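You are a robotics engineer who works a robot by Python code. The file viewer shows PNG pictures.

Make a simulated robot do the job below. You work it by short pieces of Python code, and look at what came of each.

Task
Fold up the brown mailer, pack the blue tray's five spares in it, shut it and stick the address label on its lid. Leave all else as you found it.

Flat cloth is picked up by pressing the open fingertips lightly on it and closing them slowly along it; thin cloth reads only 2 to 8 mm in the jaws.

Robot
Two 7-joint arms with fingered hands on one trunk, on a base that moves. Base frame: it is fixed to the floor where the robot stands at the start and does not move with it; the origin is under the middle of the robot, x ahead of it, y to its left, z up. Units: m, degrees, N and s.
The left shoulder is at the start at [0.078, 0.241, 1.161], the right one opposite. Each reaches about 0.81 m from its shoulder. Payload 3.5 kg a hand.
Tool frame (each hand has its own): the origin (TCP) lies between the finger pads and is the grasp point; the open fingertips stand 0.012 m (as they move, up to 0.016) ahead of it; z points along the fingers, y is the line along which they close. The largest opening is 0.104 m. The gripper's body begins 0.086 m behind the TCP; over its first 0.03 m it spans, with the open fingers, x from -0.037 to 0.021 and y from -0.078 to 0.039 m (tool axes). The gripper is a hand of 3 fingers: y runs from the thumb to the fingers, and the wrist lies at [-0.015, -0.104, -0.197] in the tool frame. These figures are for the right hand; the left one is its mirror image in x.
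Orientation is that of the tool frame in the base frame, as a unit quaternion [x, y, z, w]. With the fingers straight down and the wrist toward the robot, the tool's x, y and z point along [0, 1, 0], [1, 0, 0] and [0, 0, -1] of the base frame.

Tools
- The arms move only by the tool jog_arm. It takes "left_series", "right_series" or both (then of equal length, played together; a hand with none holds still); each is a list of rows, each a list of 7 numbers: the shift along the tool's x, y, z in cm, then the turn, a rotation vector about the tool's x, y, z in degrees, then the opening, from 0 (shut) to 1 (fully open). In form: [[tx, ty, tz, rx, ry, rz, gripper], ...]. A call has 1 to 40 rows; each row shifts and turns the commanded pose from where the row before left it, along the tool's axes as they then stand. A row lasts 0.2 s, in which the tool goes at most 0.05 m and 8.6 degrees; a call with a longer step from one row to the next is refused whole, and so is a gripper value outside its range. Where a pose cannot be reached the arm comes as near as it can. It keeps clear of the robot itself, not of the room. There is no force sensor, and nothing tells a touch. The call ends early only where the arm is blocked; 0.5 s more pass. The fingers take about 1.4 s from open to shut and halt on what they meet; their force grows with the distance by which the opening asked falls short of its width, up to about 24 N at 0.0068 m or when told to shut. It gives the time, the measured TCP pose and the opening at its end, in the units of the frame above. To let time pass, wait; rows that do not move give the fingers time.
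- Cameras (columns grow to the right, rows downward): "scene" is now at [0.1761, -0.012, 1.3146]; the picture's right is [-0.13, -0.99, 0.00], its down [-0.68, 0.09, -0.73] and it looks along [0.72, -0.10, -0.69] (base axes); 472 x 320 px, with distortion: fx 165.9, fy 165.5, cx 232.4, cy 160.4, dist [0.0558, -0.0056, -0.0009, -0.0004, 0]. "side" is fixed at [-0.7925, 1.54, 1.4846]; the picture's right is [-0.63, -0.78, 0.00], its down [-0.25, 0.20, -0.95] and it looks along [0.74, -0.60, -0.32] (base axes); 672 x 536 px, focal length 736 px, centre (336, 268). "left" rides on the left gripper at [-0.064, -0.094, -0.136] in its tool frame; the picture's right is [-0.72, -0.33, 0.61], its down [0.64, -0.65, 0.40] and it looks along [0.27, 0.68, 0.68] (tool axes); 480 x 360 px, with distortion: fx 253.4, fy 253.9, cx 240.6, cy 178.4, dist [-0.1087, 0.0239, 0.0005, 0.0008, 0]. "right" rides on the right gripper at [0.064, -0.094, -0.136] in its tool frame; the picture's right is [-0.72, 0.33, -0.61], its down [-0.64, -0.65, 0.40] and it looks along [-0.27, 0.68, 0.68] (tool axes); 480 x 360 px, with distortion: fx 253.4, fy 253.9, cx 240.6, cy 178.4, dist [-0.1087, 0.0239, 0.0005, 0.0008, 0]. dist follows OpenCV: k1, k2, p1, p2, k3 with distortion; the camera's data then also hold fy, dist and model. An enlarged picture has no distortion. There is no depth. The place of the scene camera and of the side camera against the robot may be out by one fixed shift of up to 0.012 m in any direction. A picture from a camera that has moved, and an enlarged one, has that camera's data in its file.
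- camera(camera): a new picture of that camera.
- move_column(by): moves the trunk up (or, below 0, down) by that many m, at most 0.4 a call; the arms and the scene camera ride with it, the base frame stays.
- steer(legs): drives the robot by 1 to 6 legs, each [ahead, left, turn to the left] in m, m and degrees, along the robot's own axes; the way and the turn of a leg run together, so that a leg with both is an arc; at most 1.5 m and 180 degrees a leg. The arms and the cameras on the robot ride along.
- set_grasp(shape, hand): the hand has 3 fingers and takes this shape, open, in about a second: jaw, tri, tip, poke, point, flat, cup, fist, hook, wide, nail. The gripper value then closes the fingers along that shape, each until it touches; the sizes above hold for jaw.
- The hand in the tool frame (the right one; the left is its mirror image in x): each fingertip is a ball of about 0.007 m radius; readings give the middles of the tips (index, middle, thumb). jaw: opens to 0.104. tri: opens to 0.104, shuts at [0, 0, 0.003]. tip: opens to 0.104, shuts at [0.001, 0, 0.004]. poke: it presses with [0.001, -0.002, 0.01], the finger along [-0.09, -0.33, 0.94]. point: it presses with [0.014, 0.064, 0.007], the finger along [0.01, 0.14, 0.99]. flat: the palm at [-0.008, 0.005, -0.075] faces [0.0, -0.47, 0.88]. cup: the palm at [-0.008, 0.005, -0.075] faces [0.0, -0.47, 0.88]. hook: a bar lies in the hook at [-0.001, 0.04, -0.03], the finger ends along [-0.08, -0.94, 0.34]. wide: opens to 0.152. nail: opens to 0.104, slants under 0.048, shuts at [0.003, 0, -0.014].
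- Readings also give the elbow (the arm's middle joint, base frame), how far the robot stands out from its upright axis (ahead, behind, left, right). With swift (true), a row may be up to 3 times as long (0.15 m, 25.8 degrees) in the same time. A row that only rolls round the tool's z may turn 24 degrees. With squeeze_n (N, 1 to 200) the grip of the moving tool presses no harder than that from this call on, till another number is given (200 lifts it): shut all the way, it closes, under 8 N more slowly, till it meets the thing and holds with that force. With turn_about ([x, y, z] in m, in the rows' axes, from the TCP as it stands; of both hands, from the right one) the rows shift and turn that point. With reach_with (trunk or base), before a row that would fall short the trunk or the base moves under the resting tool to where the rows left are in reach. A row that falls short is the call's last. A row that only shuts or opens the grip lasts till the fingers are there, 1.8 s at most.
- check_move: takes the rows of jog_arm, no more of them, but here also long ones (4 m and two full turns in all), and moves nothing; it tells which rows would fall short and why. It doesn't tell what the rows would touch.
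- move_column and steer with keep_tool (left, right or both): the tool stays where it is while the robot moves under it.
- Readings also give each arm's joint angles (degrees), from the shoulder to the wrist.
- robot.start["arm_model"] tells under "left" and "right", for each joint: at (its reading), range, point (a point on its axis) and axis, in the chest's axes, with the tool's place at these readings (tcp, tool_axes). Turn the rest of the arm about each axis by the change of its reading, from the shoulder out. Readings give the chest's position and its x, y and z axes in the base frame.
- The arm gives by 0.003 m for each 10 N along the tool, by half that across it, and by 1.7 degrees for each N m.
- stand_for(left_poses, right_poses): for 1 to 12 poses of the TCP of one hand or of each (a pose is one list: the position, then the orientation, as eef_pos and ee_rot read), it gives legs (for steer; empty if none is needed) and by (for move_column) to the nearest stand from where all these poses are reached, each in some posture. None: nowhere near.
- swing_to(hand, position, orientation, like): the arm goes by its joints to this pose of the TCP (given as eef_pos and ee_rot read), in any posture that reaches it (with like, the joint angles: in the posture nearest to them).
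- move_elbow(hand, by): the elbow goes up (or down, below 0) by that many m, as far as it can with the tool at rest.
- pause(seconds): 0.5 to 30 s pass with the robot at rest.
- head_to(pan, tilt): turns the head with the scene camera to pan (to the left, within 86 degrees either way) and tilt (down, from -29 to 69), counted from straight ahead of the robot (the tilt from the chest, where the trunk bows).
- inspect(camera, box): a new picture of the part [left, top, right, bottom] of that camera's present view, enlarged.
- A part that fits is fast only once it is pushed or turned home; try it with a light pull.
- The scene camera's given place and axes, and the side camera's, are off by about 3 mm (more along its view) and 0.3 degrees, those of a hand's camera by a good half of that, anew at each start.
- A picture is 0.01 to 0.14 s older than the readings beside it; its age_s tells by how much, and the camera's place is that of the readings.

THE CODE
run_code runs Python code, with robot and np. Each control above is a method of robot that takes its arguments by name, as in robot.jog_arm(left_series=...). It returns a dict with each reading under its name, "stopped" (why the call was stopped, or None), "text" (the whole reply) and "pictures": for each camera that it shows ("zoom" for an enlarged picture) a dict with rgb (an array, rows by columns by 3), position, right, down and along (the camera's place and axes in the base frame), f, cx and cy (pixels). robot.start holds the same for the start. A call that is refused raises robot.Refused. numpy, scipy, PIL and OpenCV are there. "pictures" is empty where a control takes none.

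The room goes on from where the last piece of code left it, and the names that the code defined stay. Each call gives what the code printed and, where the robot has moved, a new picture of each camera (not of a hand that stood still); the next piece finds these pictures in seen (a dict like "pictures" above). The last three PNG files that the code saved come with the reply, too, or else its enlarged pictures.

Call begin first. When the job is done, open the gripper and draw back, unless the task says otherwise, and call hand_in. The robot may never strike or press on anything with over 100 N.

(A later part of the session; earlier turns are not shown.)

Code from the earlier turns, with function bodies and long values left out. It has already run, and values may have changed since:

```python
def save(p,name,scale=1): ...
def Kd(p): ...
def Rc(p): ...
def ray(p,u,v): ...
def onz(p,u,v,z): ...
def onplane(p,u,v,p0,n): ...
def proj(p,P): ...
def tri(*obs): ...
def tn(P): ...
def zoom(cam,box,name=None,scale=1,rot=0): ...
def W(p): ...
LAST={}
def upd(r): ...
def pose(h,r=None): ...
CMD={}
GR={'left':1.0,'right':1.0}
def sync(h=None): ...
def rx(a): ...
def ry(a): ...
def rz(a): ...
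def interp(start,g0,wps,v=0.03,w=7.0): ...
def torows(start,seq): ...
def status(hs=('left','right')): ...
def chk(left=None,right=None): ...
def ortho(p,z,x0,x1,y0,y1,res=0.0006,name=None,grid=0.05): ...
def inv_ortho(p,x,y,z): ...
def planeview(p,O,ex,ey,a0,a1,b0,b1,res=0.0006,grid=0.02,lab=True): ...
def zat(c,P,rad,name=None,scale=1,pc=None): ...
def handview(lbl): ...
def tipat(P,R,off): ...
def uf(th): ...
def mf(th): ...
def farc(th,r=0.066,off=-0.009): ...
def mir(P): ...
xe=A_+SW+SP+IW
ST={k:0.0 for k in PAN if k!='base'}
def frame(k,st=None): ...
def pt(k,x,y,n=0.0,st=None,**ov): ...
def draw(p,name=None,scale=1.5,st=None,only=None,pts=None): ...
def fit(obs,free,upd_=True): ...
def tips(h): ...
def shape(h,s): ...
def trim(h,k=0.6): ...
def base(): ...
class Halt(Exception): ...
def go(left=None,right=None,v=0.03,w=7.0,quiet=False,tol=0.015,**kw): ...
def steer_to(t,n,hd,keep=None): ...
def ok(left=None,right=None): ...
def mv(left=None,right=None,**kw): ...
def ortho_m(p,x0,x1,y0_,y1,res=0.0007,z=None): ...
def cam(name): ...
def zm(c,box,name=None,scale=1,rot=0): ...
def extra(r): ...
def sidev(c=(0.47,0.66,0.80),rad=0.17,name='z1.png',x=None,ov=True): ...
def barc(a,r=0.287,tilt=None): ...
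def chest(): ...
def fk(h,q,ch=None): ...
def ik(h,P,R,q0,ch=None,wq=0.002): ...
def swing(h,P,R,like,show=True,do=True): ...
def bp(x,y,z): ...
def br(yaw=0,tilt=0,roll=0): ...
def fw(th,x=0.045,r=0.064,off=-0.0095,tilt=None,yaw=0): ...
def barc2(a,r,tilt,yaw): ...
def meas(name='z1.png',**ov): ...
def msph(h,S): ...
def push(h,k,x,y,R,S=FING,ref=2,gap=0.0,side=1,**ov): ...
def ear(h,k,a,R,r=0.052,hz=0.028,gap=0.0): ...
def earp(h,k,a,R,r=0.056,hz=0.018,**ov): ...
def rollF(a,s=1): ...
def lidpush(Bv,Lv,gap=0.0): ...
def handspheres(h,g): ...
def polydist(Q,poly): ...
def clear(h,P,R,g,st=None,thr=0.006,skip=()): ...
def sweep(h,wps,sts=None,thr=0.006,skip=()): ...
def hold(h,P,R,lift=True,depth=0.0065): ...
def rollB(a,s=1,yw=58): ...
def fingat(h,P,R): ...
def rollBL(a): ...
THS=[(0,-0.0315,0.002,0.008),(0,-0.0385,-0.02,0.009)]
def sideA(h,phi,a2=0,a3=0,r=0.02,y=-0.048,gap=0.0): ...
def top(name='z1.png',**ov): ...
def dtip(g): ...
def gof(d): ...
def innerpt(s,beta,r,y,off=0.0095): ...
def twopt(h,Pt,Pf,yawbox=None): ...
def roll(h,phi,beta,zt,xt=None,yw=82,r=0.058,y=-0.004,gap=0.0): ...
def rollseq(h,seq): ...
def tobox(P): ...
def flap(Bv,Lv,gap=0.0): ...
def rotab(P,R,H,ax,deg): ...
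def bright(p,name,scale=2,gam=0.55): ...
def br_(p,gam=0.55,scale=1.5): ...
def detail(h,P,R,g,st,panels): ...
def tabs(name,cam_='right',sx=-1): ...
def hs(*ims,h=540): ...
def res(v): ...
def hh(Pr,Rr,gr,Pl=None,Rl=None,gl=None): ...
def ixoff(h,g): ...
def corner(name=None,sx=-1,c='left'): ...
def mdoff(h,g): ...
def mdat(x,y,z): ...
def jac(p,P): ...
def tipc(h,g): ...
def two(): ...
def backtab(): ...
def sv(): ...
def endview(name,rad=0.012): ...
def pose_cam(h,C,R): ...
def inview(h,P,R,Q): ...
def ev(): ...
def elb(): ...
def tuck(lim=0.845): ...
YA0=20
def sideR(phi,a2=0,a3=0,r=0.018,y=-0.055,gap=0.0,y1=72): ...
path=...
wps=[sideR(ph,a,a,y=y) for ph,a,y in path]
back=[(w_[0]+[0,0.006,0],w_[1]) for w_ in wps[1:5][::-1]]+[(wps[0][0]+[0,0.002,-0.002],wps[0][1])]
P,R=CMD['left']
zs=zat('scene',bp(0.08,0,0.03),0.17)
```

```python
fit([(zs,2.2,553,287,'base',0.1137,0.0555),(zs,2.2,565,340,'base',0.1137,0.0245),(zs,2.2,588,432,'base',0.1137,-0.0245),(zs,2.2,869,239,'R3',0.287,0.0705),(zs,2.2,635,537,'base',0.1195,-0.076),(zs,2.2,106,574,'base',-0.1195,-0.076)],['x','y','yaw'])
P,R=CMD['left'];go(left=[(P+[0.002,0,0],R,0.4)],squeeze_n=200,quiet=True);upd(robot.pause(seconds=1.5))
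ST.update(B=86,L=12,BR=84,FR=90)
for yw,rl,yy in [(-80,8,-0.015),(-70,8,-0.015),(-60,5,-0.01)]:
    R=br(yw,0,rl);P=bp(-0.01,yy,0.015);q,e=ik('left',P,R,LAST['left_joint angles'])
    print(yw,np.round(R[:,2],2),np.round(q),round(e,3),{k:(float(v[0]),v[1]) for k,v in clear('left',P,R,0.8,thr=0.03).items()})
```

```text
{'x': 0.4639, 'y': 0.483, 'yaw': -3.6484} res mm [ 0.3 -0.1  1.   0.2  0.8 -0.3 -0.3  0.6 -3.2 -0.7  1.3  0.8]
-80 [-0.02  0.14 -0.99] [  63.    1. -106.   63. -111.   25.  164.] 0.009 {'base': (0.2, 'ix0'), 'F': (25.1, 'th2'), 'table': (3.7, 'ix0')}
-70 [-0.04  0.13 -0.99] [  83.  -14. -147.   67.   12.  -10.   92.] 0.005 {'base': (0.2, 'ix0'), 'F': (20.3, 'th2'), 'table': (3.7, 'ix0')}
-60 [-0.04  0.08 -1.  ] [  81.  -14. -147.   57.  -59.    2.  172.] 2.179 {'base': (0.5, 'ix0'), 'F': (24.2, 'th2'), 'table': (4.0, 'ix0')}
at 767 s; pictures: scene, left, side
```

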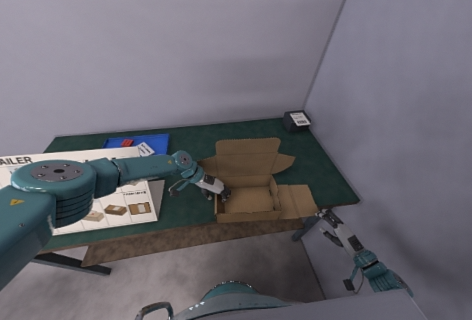

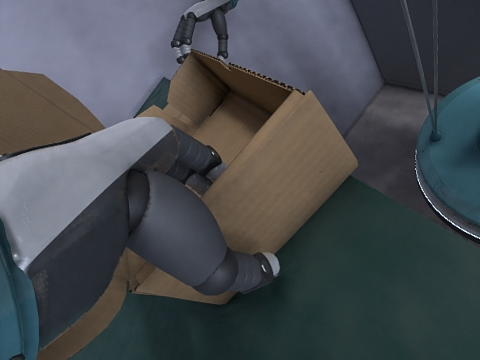

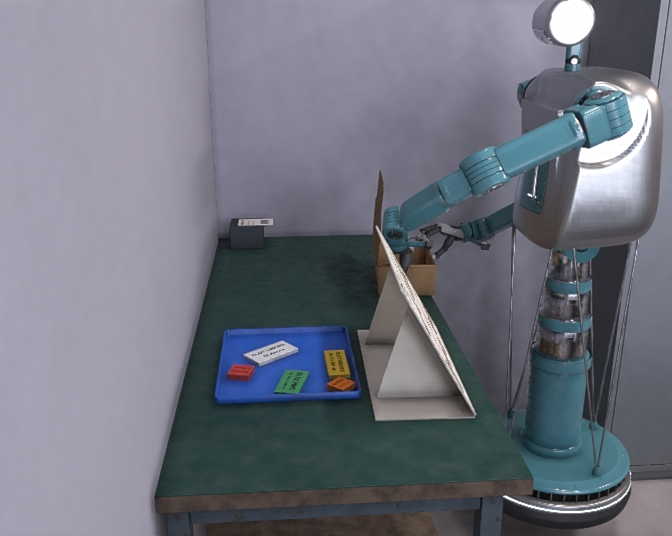

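```python
P,R=CMD['left']
Rh=br(-93,0,0);Ph=bp(-0.03,-0.012,0.015)
q,e=ik('left',Ph,Rh,LAST['left_joint angles']);print(np.round(q),e,clear('left',Ph,Rh,0.8,thr=0.02))
wps=[(bp(-0.118,0.0,0.11),br(-95,2,3),0.4),(bp(-0.03,-0.012,0.11),Rh,0.8),(bp(-0.03,-0.012,0.03),Rh,0.8)]
sweep('left',wps,thr=0.008);mv(left=wps)
hold('left',Ph,Rh,lift=False,depth=0.006)
zs=zat('scene',bp(0.08,0,0.03),0.17);draw(zs,'z1.png',2.2)
```

```text
[  71.   -5. -123.   46.  -40.   31.  104.] 0.0007816755408962176 {'base': (np.float64(0.2), 'md0'), 'L': (np.float64(7.7), 'wrist'), 'LL': (np.float64(3.1), 'wrist'), 'T': (np.float64(11.0), 'wrist'), 'table': (np.float64(3.7), 'md0')}
sweep left {'LL': (-3.4, 'cuff', 0), 'L3': (7.4, 'ix0', 0), 'T': (-3.6, 'wrist', 17), 'L': (5.9, 'wrist', 23)}
left pos [0.4319 0.4734 0.7879] err mm [-1.3  0.4 -1.6] rot err [-0.1 -0.4  0.2] w 0.0821 elbow [0.147 0.359 1.144] q [71.7, -2.8, -117.5, 50.2, -49.1, 32.1, 110.3]
tips z [0.7715 0.7727 0.772 ] err [1.2 0.4 6.5]
at 771 s; pictures: scene, left, side, z1.png
```

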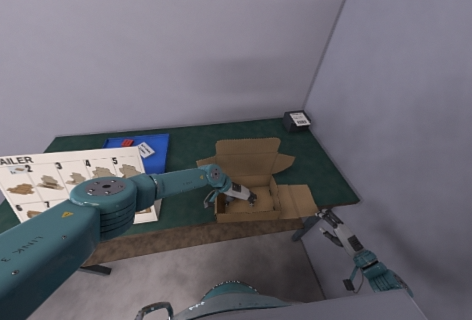

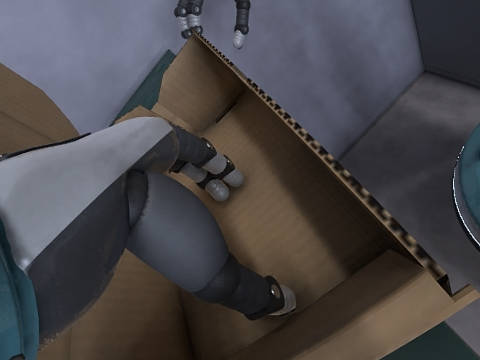

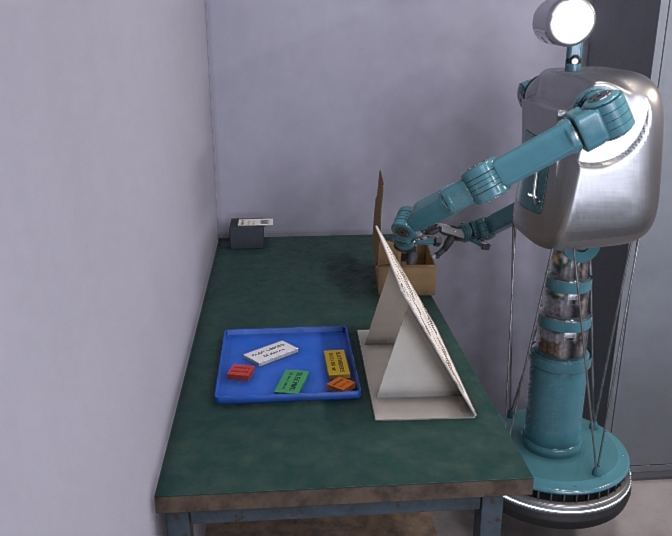

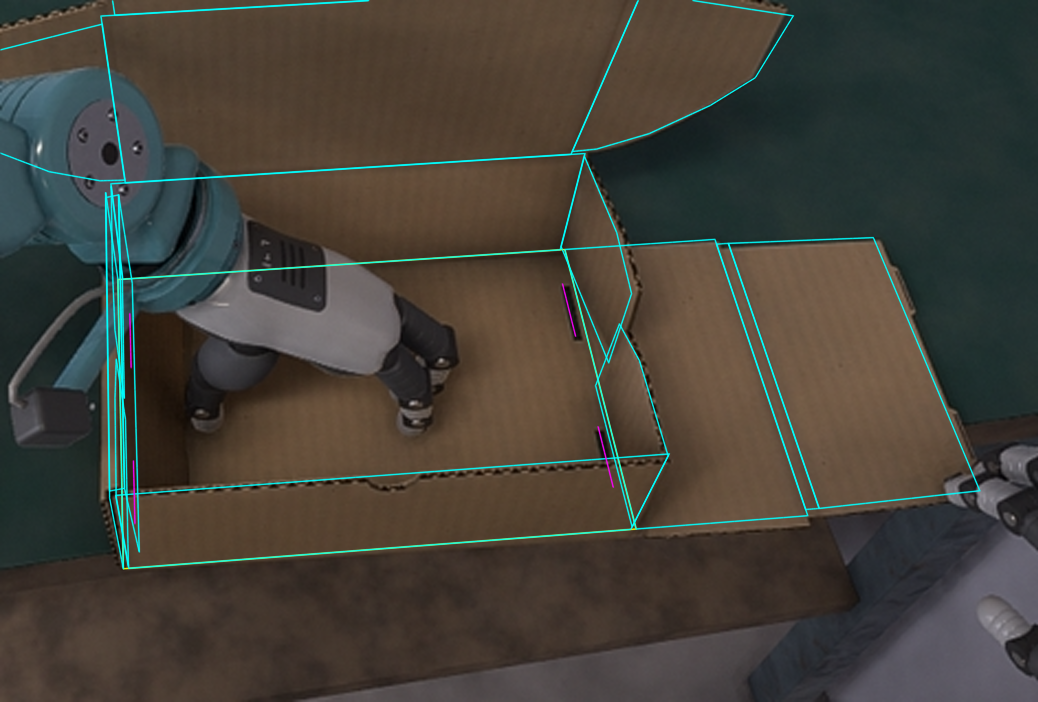

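```python
ST.update(L2=68,L3=93)
fit([(zs,2.2,567,285,'base',0.1137,0.0555),(zs,2.2,578,339,'base',0.1137,0.0245),(zs,2.2,601,429,'base',0.1137,-0.0245),(zs,2.2,880,240,'R3',0.287,0.0705),(zs,2.2,808,524,'R1',0.2015,-0.076),(zs,2.2,123,569,'base',-0.1195,-0.076)],['x','y','yaw'])
ST['x']-=0.001
P0,R0=sideR(0,y=-0.059,gap=0.008);print(clear('right',P0,R0,0.5,thr=0.02))
back=rz(ST['yaw']+10)@np.array([0,-0.04,0])
mv(right=[(P0+back,R0,0.5),(P0,R0,0.5,0.01)],quiet=True)
path=[(0,0,-0.059),(8,0,-0.057),(16,0,-0.054),(26,0,-0.051),(36,0,-0.046),(46,1,-0.042),(57,2,-0.04),(68,2,-0.04),(79,3,-0.04),(89,3,-0.04),(90,12,-0.04),(90,22,-0.04),(90,32,-0.04)]
wps=[sideR(ph,a,a,y=y) for ph,a,y in path]
for w_ in wps[:6]:
    go(right=[w_],v=0.01,w=4,quiet=True)
    if elb()[0]>0.85: tuck()
status();ST.update(R1=46)
zs=zat('scene',bp(0.08,0,0.05),0.17);draw(zs,'z1.png',2.2)
print([hh(w_[0],w_[1],0.5) for w_ in wps[6:]])
```

```text
{'x': 0.465, 'y': 0.4821, 'yaw': -4.178} res mm [-0.6  0.6  0.3  0.2 -0.3  0.2 -0.8  1.4  1.  -1.4  0.4 -0.6]
{'R3': (np.float64(9.8), 'th1'), 'table': (np.float64(9.2), 'th0')}
left pos [0.435  0.4738 0.7736] err mm [1.7 0.8 5.1] rot err [ 0.1 -0.1 -0.2] w 0.0777 elbow [0.149 0.346 1.117] q [65.3, -3.3, -107.3, 45.0, -61.3, 36.8, 111.0]
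right pos [0.6707 0.4402 0.8811] err mm [-2.2 -2.1 -0.6] rot err [-0.1 -0.1  0.1] w 0.0524 elbow [0.78  0.037 1.04 ] q [-15.0, 38.0, 11.7, 98.7, 106.1, -47.3, -77.5]
[(144.4, 'ix0', 'md2'), (124.3, 'ix0', 'palm'), (97.4, 'ix0', 'palm'), (74.3, 'ix0', 'palm'), (56.7, 'ix0', 'palm'), (37.6, 'ix0', 'palm'), (17.0, 'ix0', 'palm')]
at 780 s; pictures: scene, right, left, side, z1.png
```

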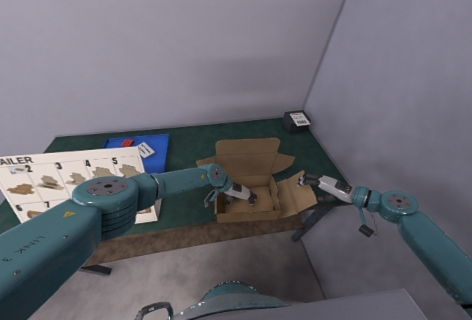

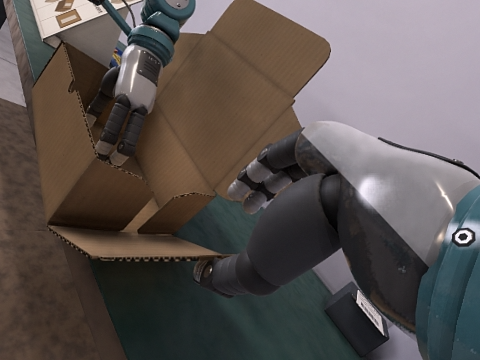

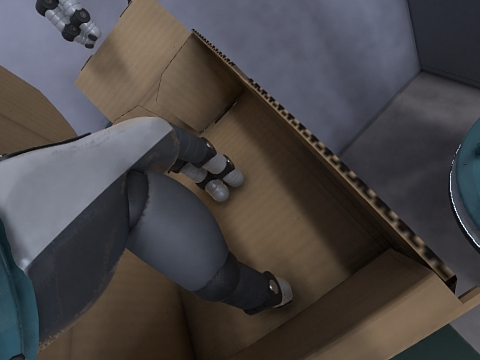

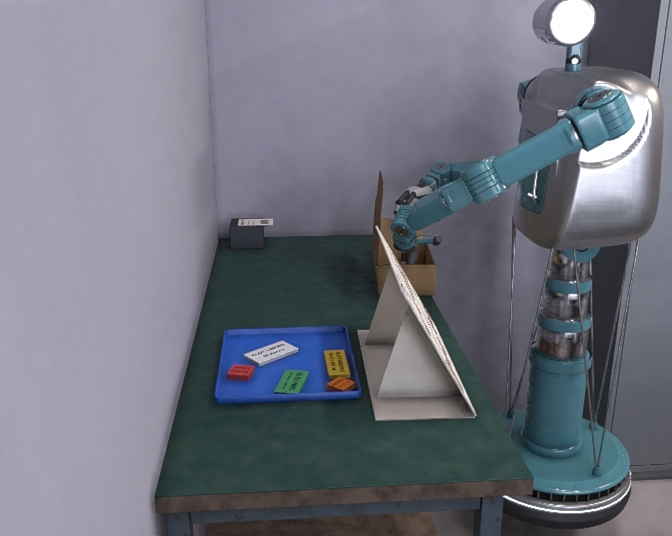

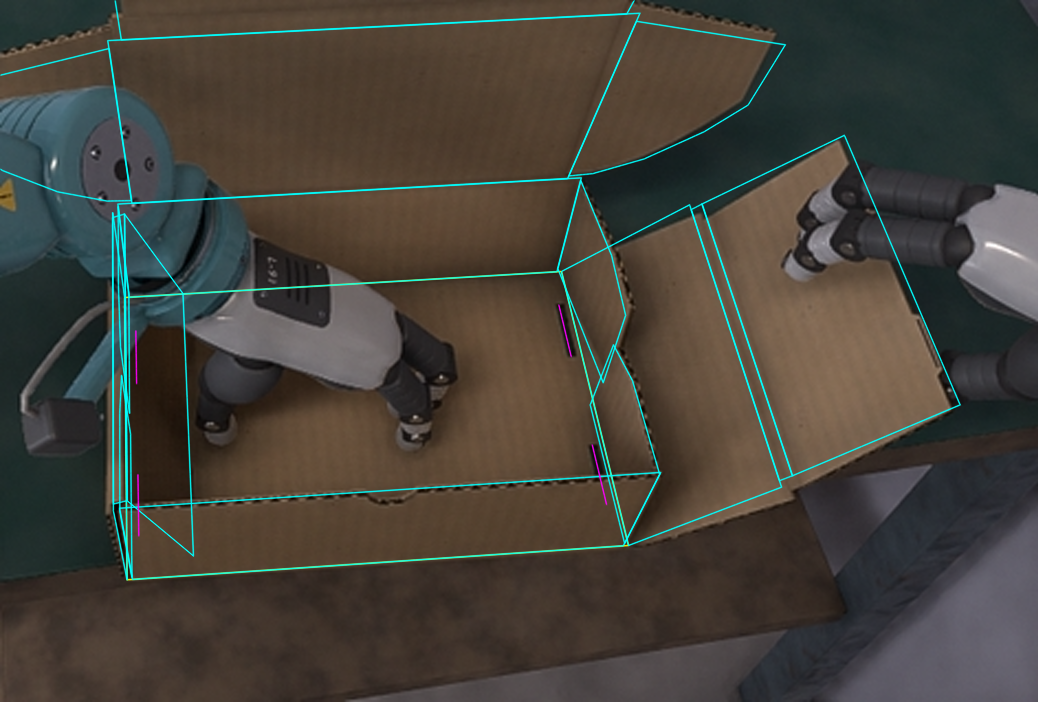

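```python
for w_ in wps[6:11]:
    go(right=[w_],v=0.01,w=4,quiet=True)
    if elb()[0]>0.85: tuck()
status();ST.update(R1=86,R2=15,R3=15)
zs=zat('scene',bp(0.04,0,0.07),0.15);draw(zs,'z1.png',2.2)
zl=zat('left',bp(0.117,0,0.07),0.1);draw(zl,'z2.png',2,only=['R1','R2','R3','FR','BR'])
```

```text
left pos [0.4349 0.4737 0.7735] err mm [1.7 0.8 5. ] rot err [ 0.  -0.2 -0.1] w 0.0778 elbow [0.149 0.346 1.117] q [65.3, -3.3, -107.3, 45.0, -61.3, 36.8, 111.0]
right pos [0.535  0.4465 0.9196] err mm [-0.1  0.5  0.1] rot err [ 0.3  0.3 -0.1] w 0.0529 elbow [0.794 0.148 1.056] q [13.0, 44.8, -18.8, 110.2, 81.9, -59.9, -47.3]
at 786 s; pictures: scene, right, side, z1.png, z2.png
```

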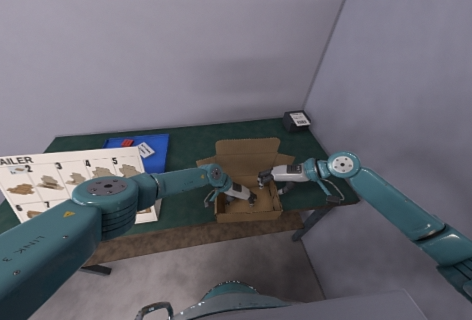

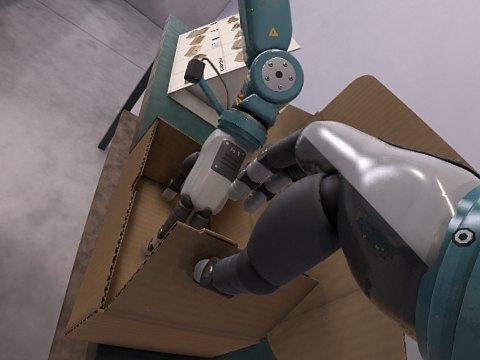

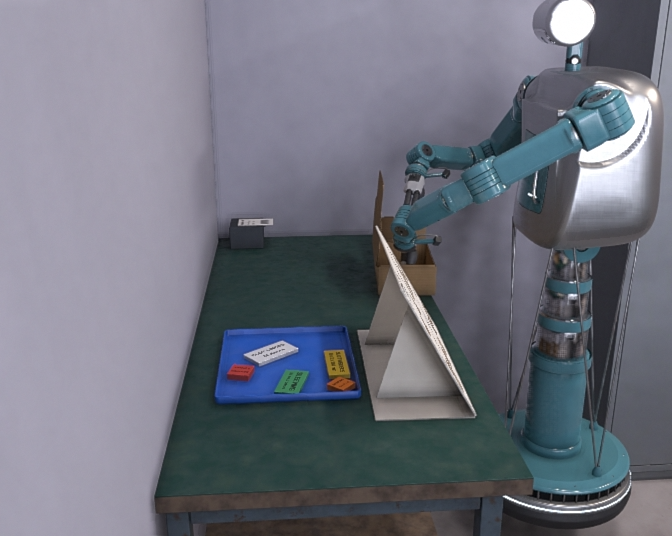

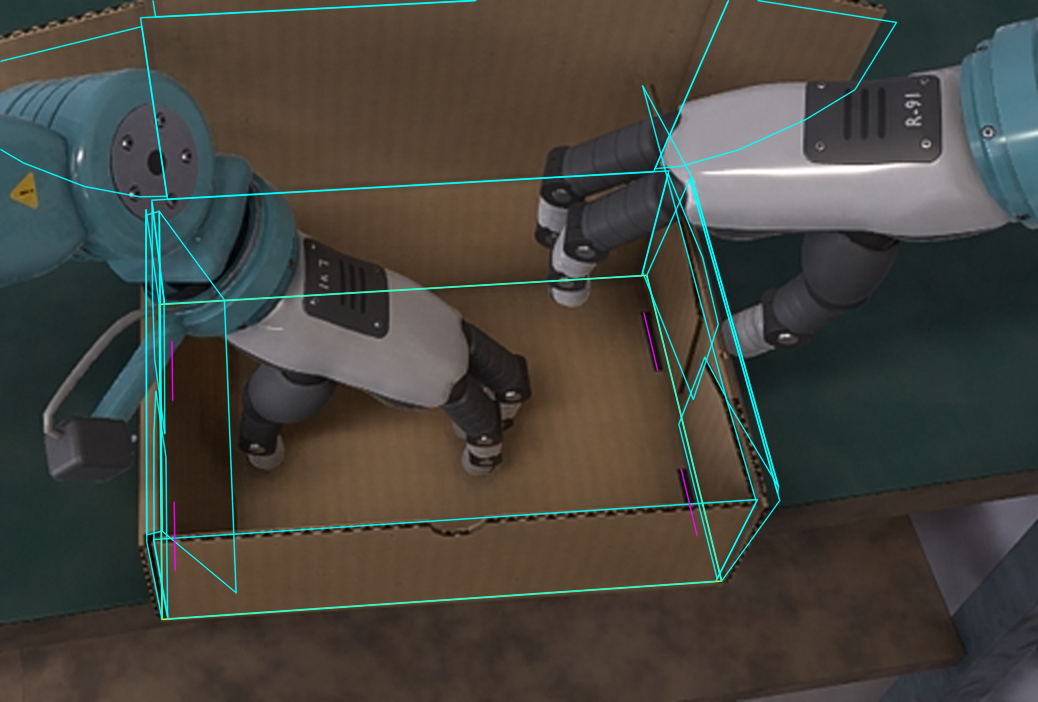

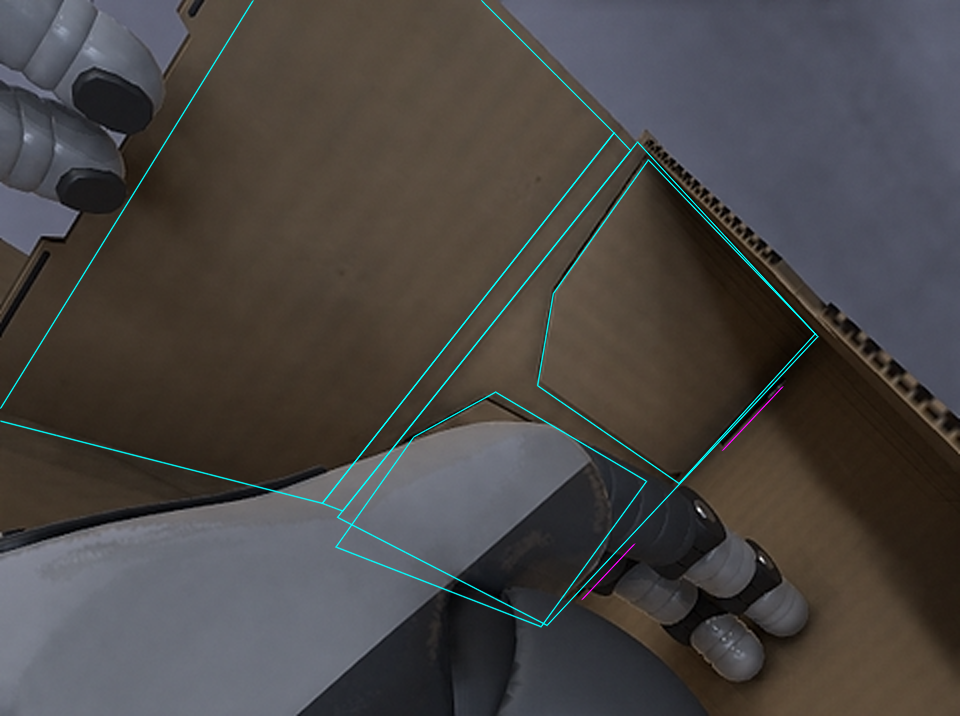

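```python
for w_ in wps[11:]:
    go(right=[w_],v=0.008,w=4,quiet=True)
status();ST.update(R1=90,R2=32,R3=32)
def endR(name,c='right',rad=0.016):
    P0=bp(0.116,-0.074,0.086);z=zat(c,P0,rad);save(br_(z,0.65,2),name);J=jac(z,P0)*2;print(np.round(J,2),tobox(z['position']));return z,J
z,J=endR('z1.png')
zs=zat('scene',bp(0.04,0,0.07),0.15);draw(zs,'z2.png',2.2)
```

```text
left pos [0.4349 0.4737 0.7735] err mm [1.7 0.8 5. ] rot err [ 0.  -0.2 -0.1] w 0.0778 elbow [0.149 0.346 1.117] q [65.3, -3.3, -107.3, 45.0, -61.3, 36.8, 111.0]
right pos [0.4994 0.4487 0.8941] err mm [ 0.8  0.  -0.3] rot err [0.3 0.3 0. ] w 0.0514 elbow [0.774 0.153 1.04 ] q [14.3, 39.5, -24.0, 108.4, 75.1, -57.7, -45.6]
[[-6.14 19.6   8.25]
 [25.05  0.55 -3.45]] [ 0.1389 -0.1322  0.2425]
at 788 s; pictures: scene, right, side, z1.png, z2.png
```

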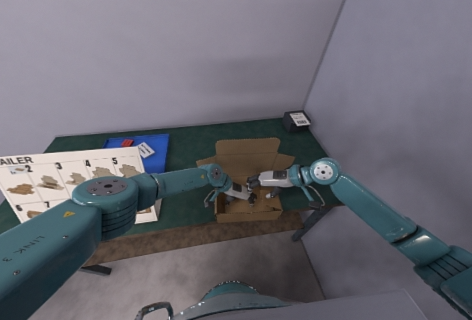

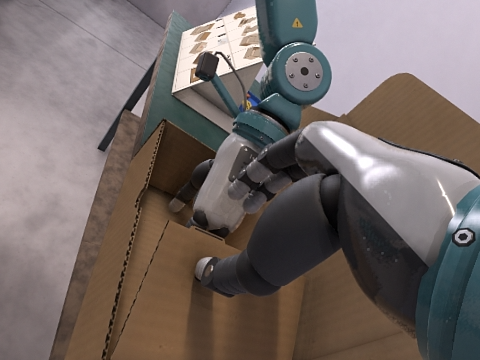

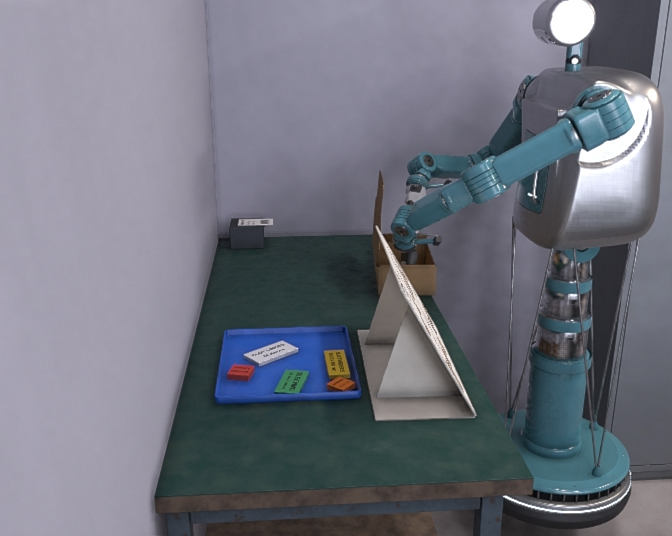

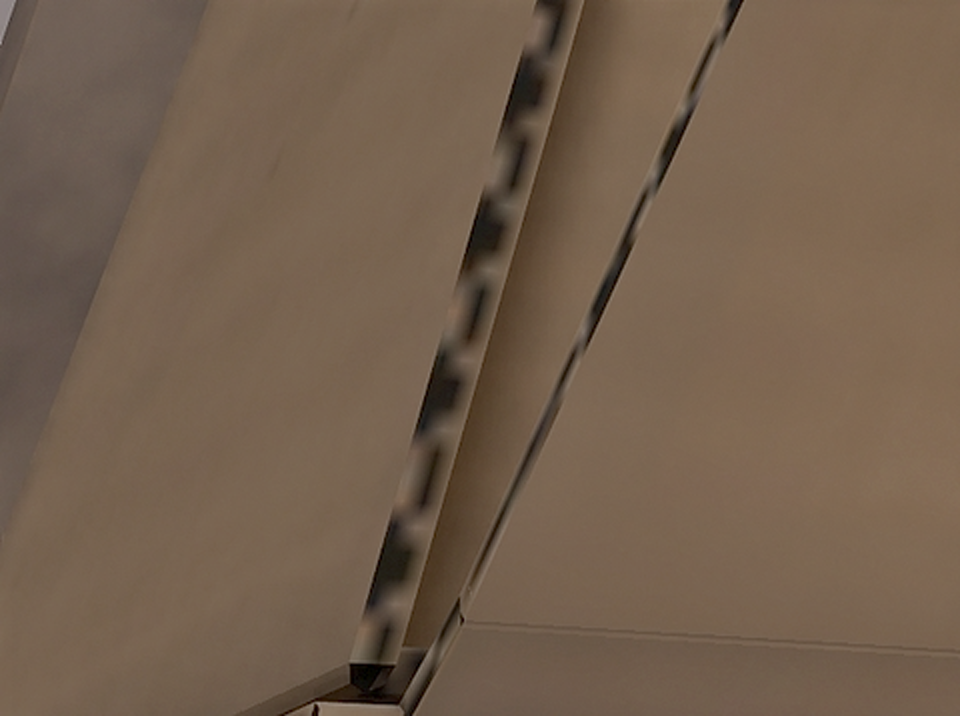

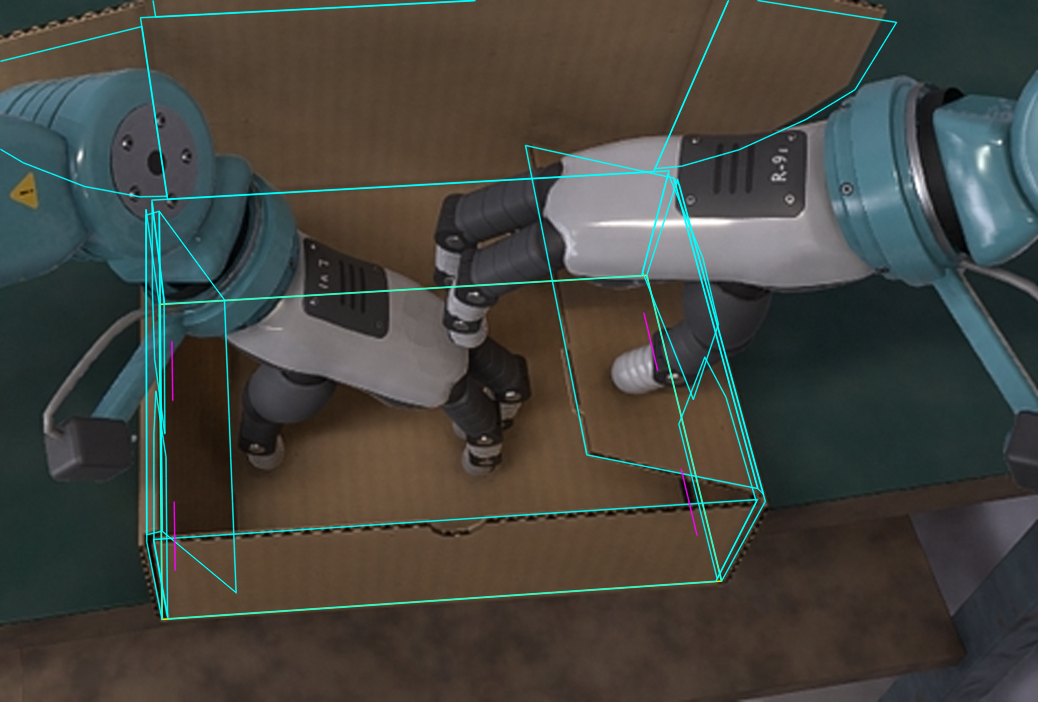

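```python
ST.update(R2=44,R3=19,L=8,T=4)
P,R=CMD['left']
Rf=br(-25,0,0);Pf=pt('LL',-0.152,0.157+0.105)
print(tobox(Pf))
wps=[(P+[0,0,0.014],R,0.8,0.005),(bp(-0.045,-0.012,0.03),R,0.3,0.01),(bp(-0.06,-0.02,0.11),R,0.3),(bp(-0.14,-0.03,0.17),br(-65,0,3),0.4),(bp(-0.155,0.0,0.26),Rf,0.5),(Pf+[0,0,0.065],Rf,0.5),(Pf,Rf,0.5,0.015)]
sweep('left',wps,thr=0.015)
print(min(hh(*pose('right'),0.5,p,R_,g_) for p,R_,g_ in interp(CMD['left'],GR['left'],wps,0.01,4)))
print(ok(left=wps))
```

```text
[-0.152   0.0743  0.1875]
sweep left {'base': (1.2, 'md0', 0), 'LL': (12.6, 'wrist', 1), 'L3': (0.0, 'th0', 0), 'table': (4.7, 'md0', 0)}
(1.0, 'md1', 'md2')
18 rows: left hand would fall short: row 12, 13, 14, 15, 16, 17, 18 (row 12: joint 5, 7 at its end (1 is at the shoulder); short by 0.027 m and 12.0 degrees; another posture of the arm reaches the last pose; with reach_with the robot looks for a place from which the rows are in reach)
False
at 788 s; pictures: scene, side
```

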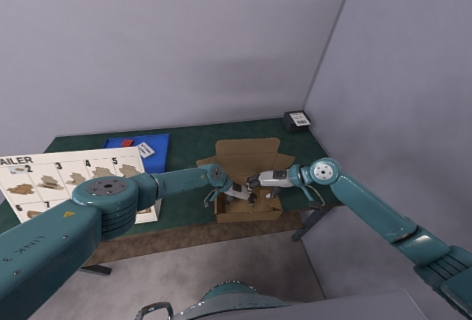

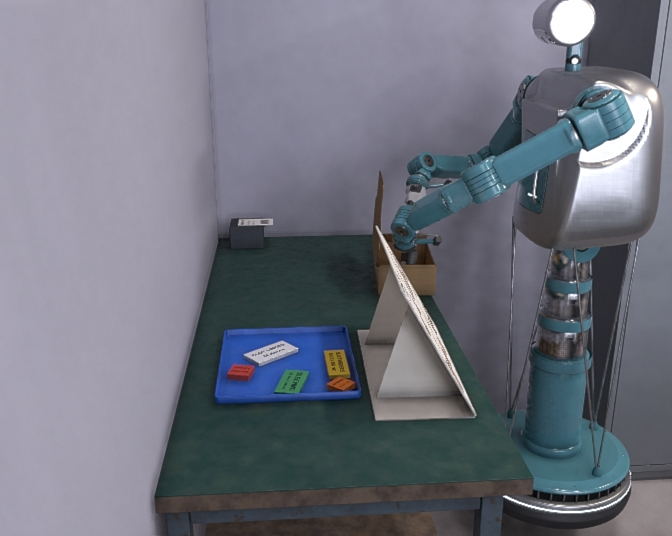

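```python
P,R=CMD['left']
Rf=br(-88,0,0);Pf=pt('LL',-0.16,0.157+0.10)+rz(ST['yaw'])@np.array([0,0.028,0])
wps=[(P+[0,0,0.014],R,0.8,0.005),(bp(-0.05,-0.012,0.03),R,0.2,0.007),(bp(-0.075,-0.02,0.075),R,0.1,0.015),(bp(-0.09,-0.02,0.115),R,0.1),(bp(-0.16,-0.02,0.17),Rf,0.0),(bp(-0.16,0.0,0.245),Rf,0.0),(Pf+[0,0,0.06],Rf,0.0),(Pf,Rf,0.0,0.015)]
sweep('left',wps,thr=0.015)
print(min(hh(*pose('right'),0.5,p,R_,g_) for p,R_,g_ in interp(CMD['left'],GR['left'],wps,0.01,4)))
if ok(left=wps):
    go(left=wps[:2],quiet=True);go(left=wps[2:])
zs=zat('scene',bp(0.0,0.03,0.1),0.19);draw(zs,'z1.png',2.2)
```

```text
sweep left {'base': (1.2, 'md0', 0), 'LL': (12.1, 'ix1', 49), 'L3': (0.0, 'th0', 0), 'table': (4.7, 'md0', 0), 'L2': (10.3, 'th1', 10), 'T': (7.5, 'md2', 37)}
(9.6, 'ix0', 'palm')
left pos [0.3122 0.5945 0.9408] err mm [ 0.3 -1.7 -1.3] rot err [0.2 0.  0.1] w 0.0001 elbow [0.065 0.384 1.204] q [82.9, 13.5, -95.8, 50.4, -58.1, 57.8, 111.2]
at 795 s; pictures: scene, left, side, z1.png
```

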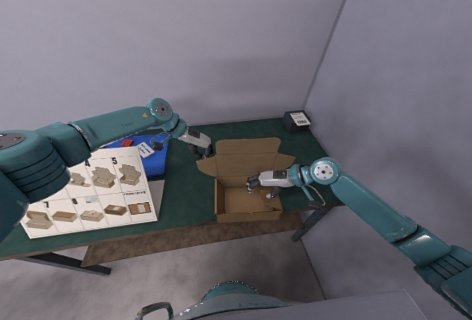

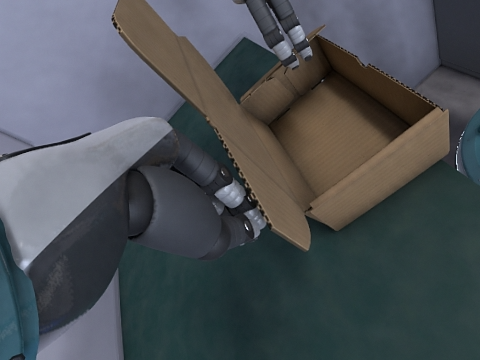

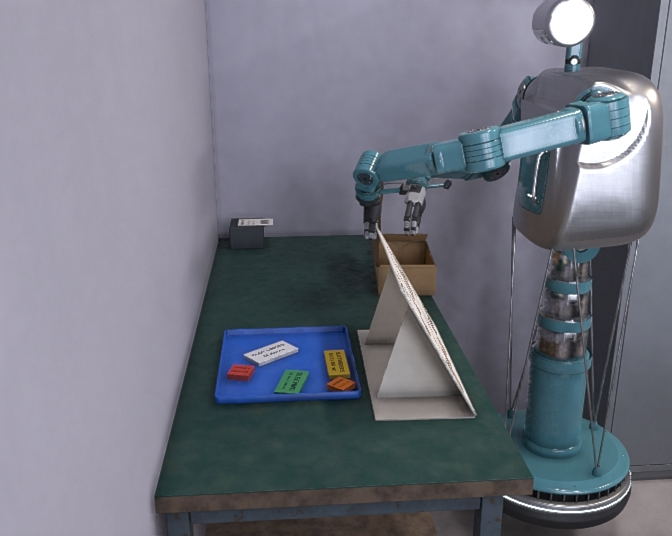

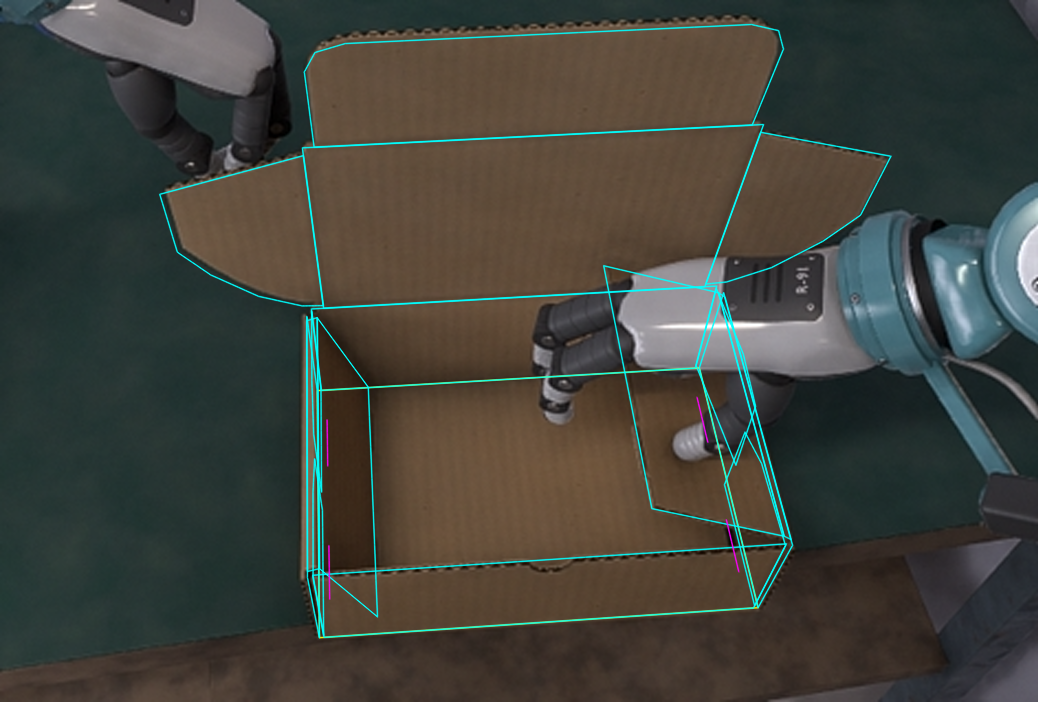

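```python
def earv():
    z=zat('left',bp(0.117,0.0,0.045),0.06);return draw(dict(z,rgb=br_(z,0.65,1)),None,1.3,only=['BR'],st=dict(ST,B=90,BR=90))
ims=[earv()]
dy=rz(ST['yaw'])@np.array([0,-1.,0])
for d in (0.035,0.02):
    P,R=CMD['left'];go(left=[(P+dy*d+[0,0,-0.1*d],R)],v=0.006,quiet=True);ims.append(earv())
save(hs(*ims,h=440),'z1.png')
zs=zat('scene',bp(0.0,0.03,0.1),0.19);draw(zs,'z2.png',2.2,st=dict(ST,B=90,L=18))
```

```text
at 798 s; pictures: scene, left, side, z1.png, z2.png
```

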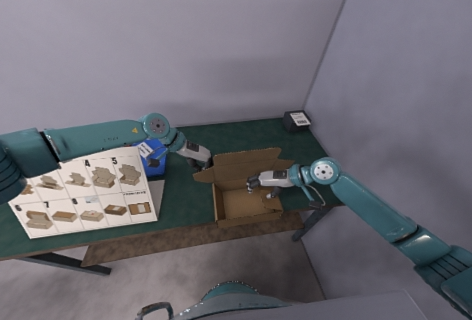

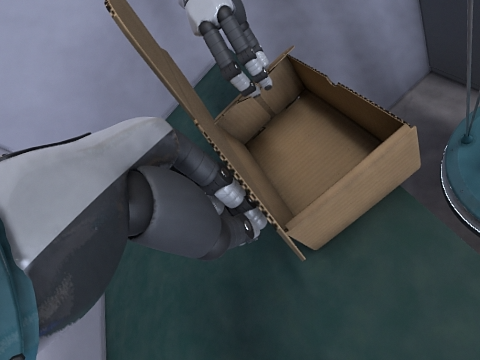

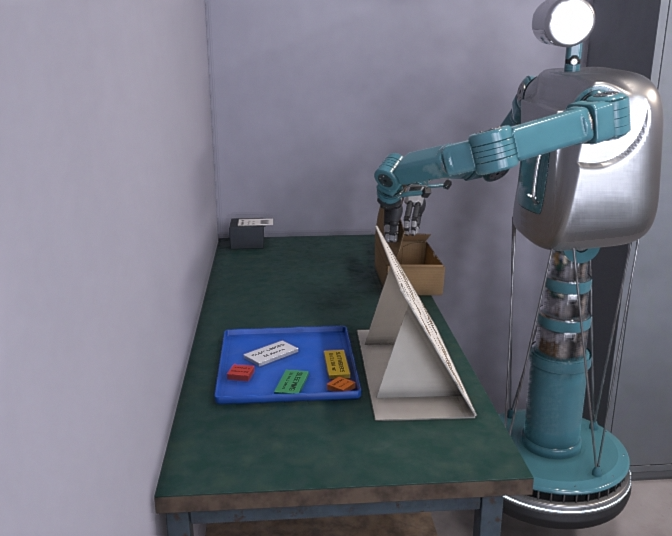

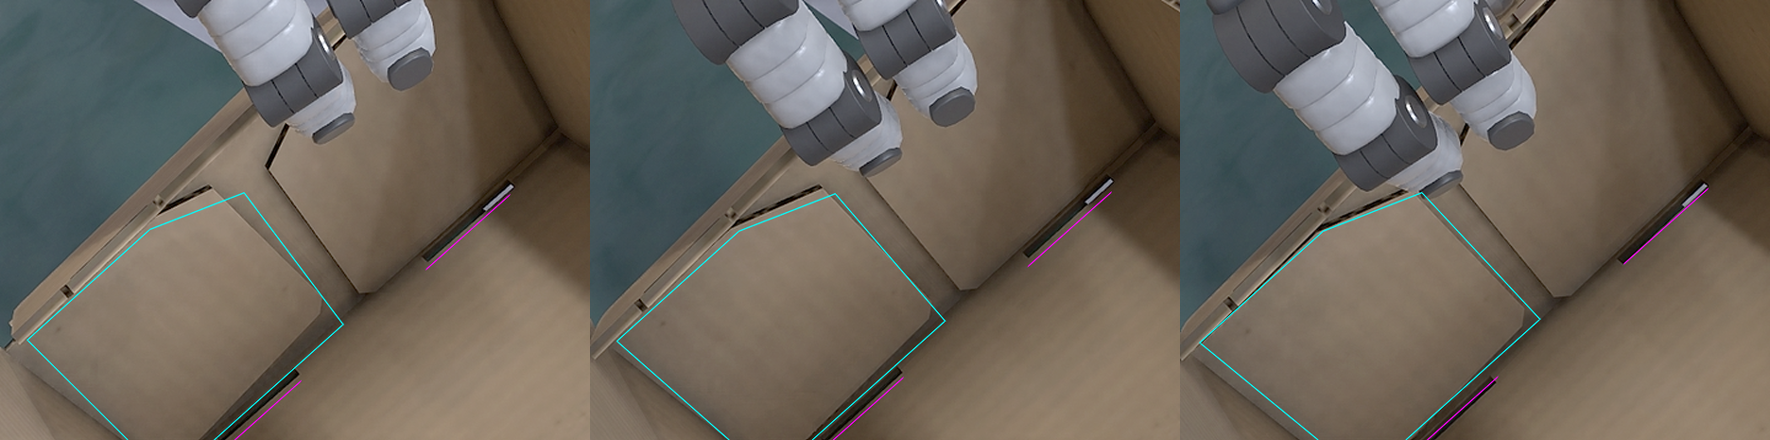

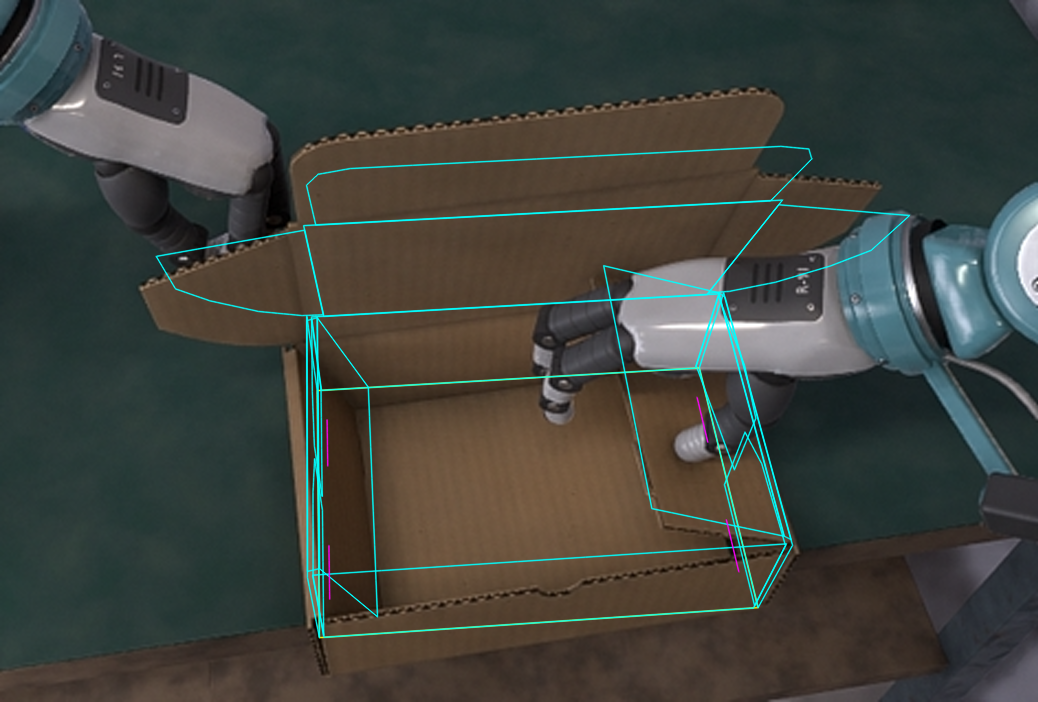

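```python
P,R=CMD['left']
go(left=[(P-dy*0.045,R,0,0.012),(P-dy*0.045+[0,0,0.075],R)],quiet=True)
e1=earv()
ST.update(y=ST['y']-0.011,yaw=0.8,B=89,L=14)
zs=zat('scene',bp(0.0,0.0,0.06),0.14);draw(zs,'z2.png',2.2);save(e1,'z1.png')
```

```text
at 800 s; pictures: scene, left, side, z2.png, z1.png
```

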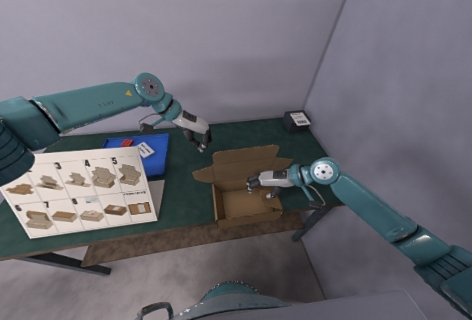

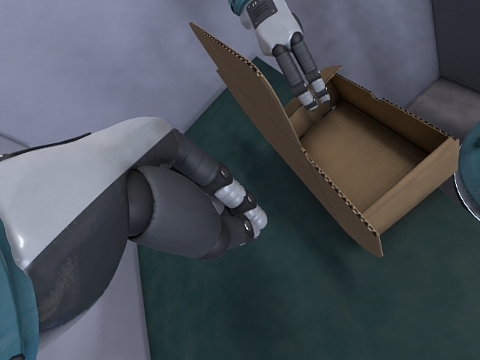

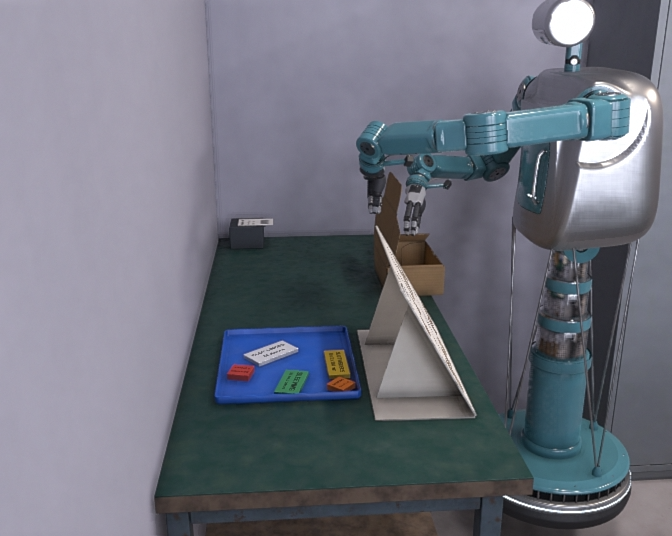

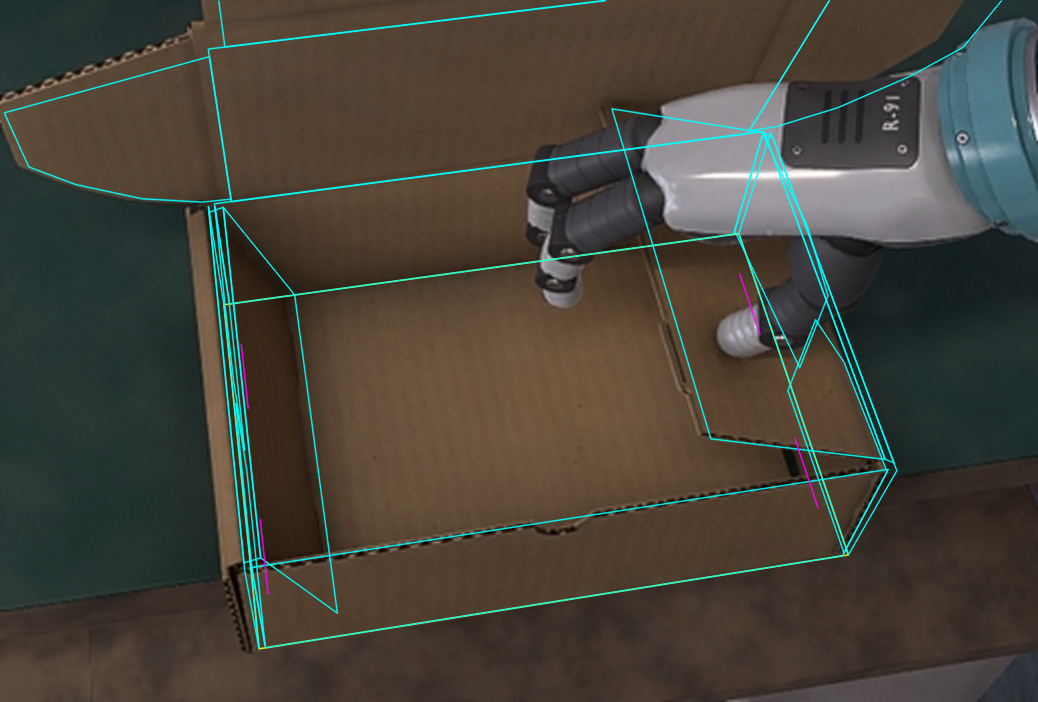

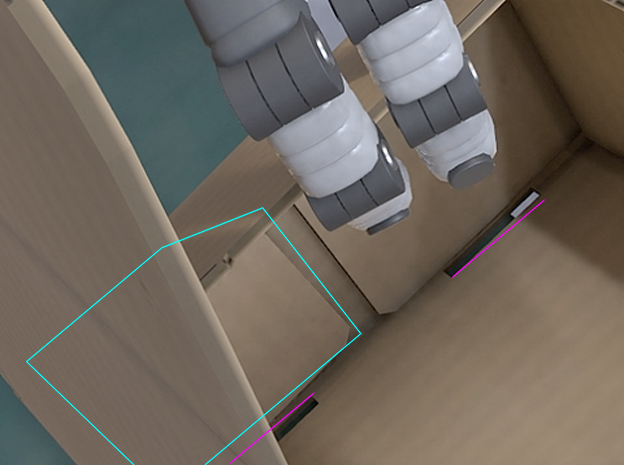

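```python
fit([(zs,2.2,243,568,'F',-0.117,-0.157),(zs,2.2,882,466,'F',0.117,-0.157),(zs,2.2,251,651,'base',-0.1195,-0.076),(zs,2.2,203,206,'B',-0.117,0.157),(zs,2.2,797,477,'base',0.1137,-0.04)][:4],['x','y','yaw','B'])
ST.update(B=89,L=13)
Rl=br(-92,3,6)
def lp(w,z=0.028,y=-0.005): return (bp(-0.1235+w/2,y,z),Rl,w/0.104)
wps=[(bp(-0.16,-0.01,0.255),br(-90,0,0),0.0),(bp(-0.13,-0.025,0.17),Rl,0.55),lp(0.058,0.11),lp(0.056,0.028)+(0.015,)]
sweep('left',wps,thr=0.01);print(hh(*pose('right'),0.5,*wps[2]))
mv(left=wps,quiet=True)
go(left=[lp(0.04),lp(0.028),lp(0.018)],v=0.003,squeeze_n=10,quiet=True)
go(left=[(bp(-0.119,-0.005,0.027),Rl,0.0)],v=0.002,quiet=True);upd(robot.pause(seconds=1.2));print(LAST['left_width'])
zs=zat('scene',bp(0.0,0.0,0.06),0.14);draw(zs,'z2.png',2.2,st=dict(ST,L2=72,L3=108))
```

```text
{'x': 0.4606, 'y': 0.4716, 'yaw': 1.273, 'B': 89.1362} res mm [ 0.2  0.5 -1.   0.   0.3 -0.2  0.5 -0.1]
sweep left {'T': (3.4, 'md2', 9), 'L1': (-0.2, 'th0', 34), 'L2': (0.7, 'th0', 32), 'L3': (6.0, 'th0', 32), 'FL': (2.3, 'th0', 35), 'BL': (4.7, 'th0', 39)}
(33.2, 'md1', 'md2')
0.0108
at 808 s; pictures: scene, left, side, z2.png
```

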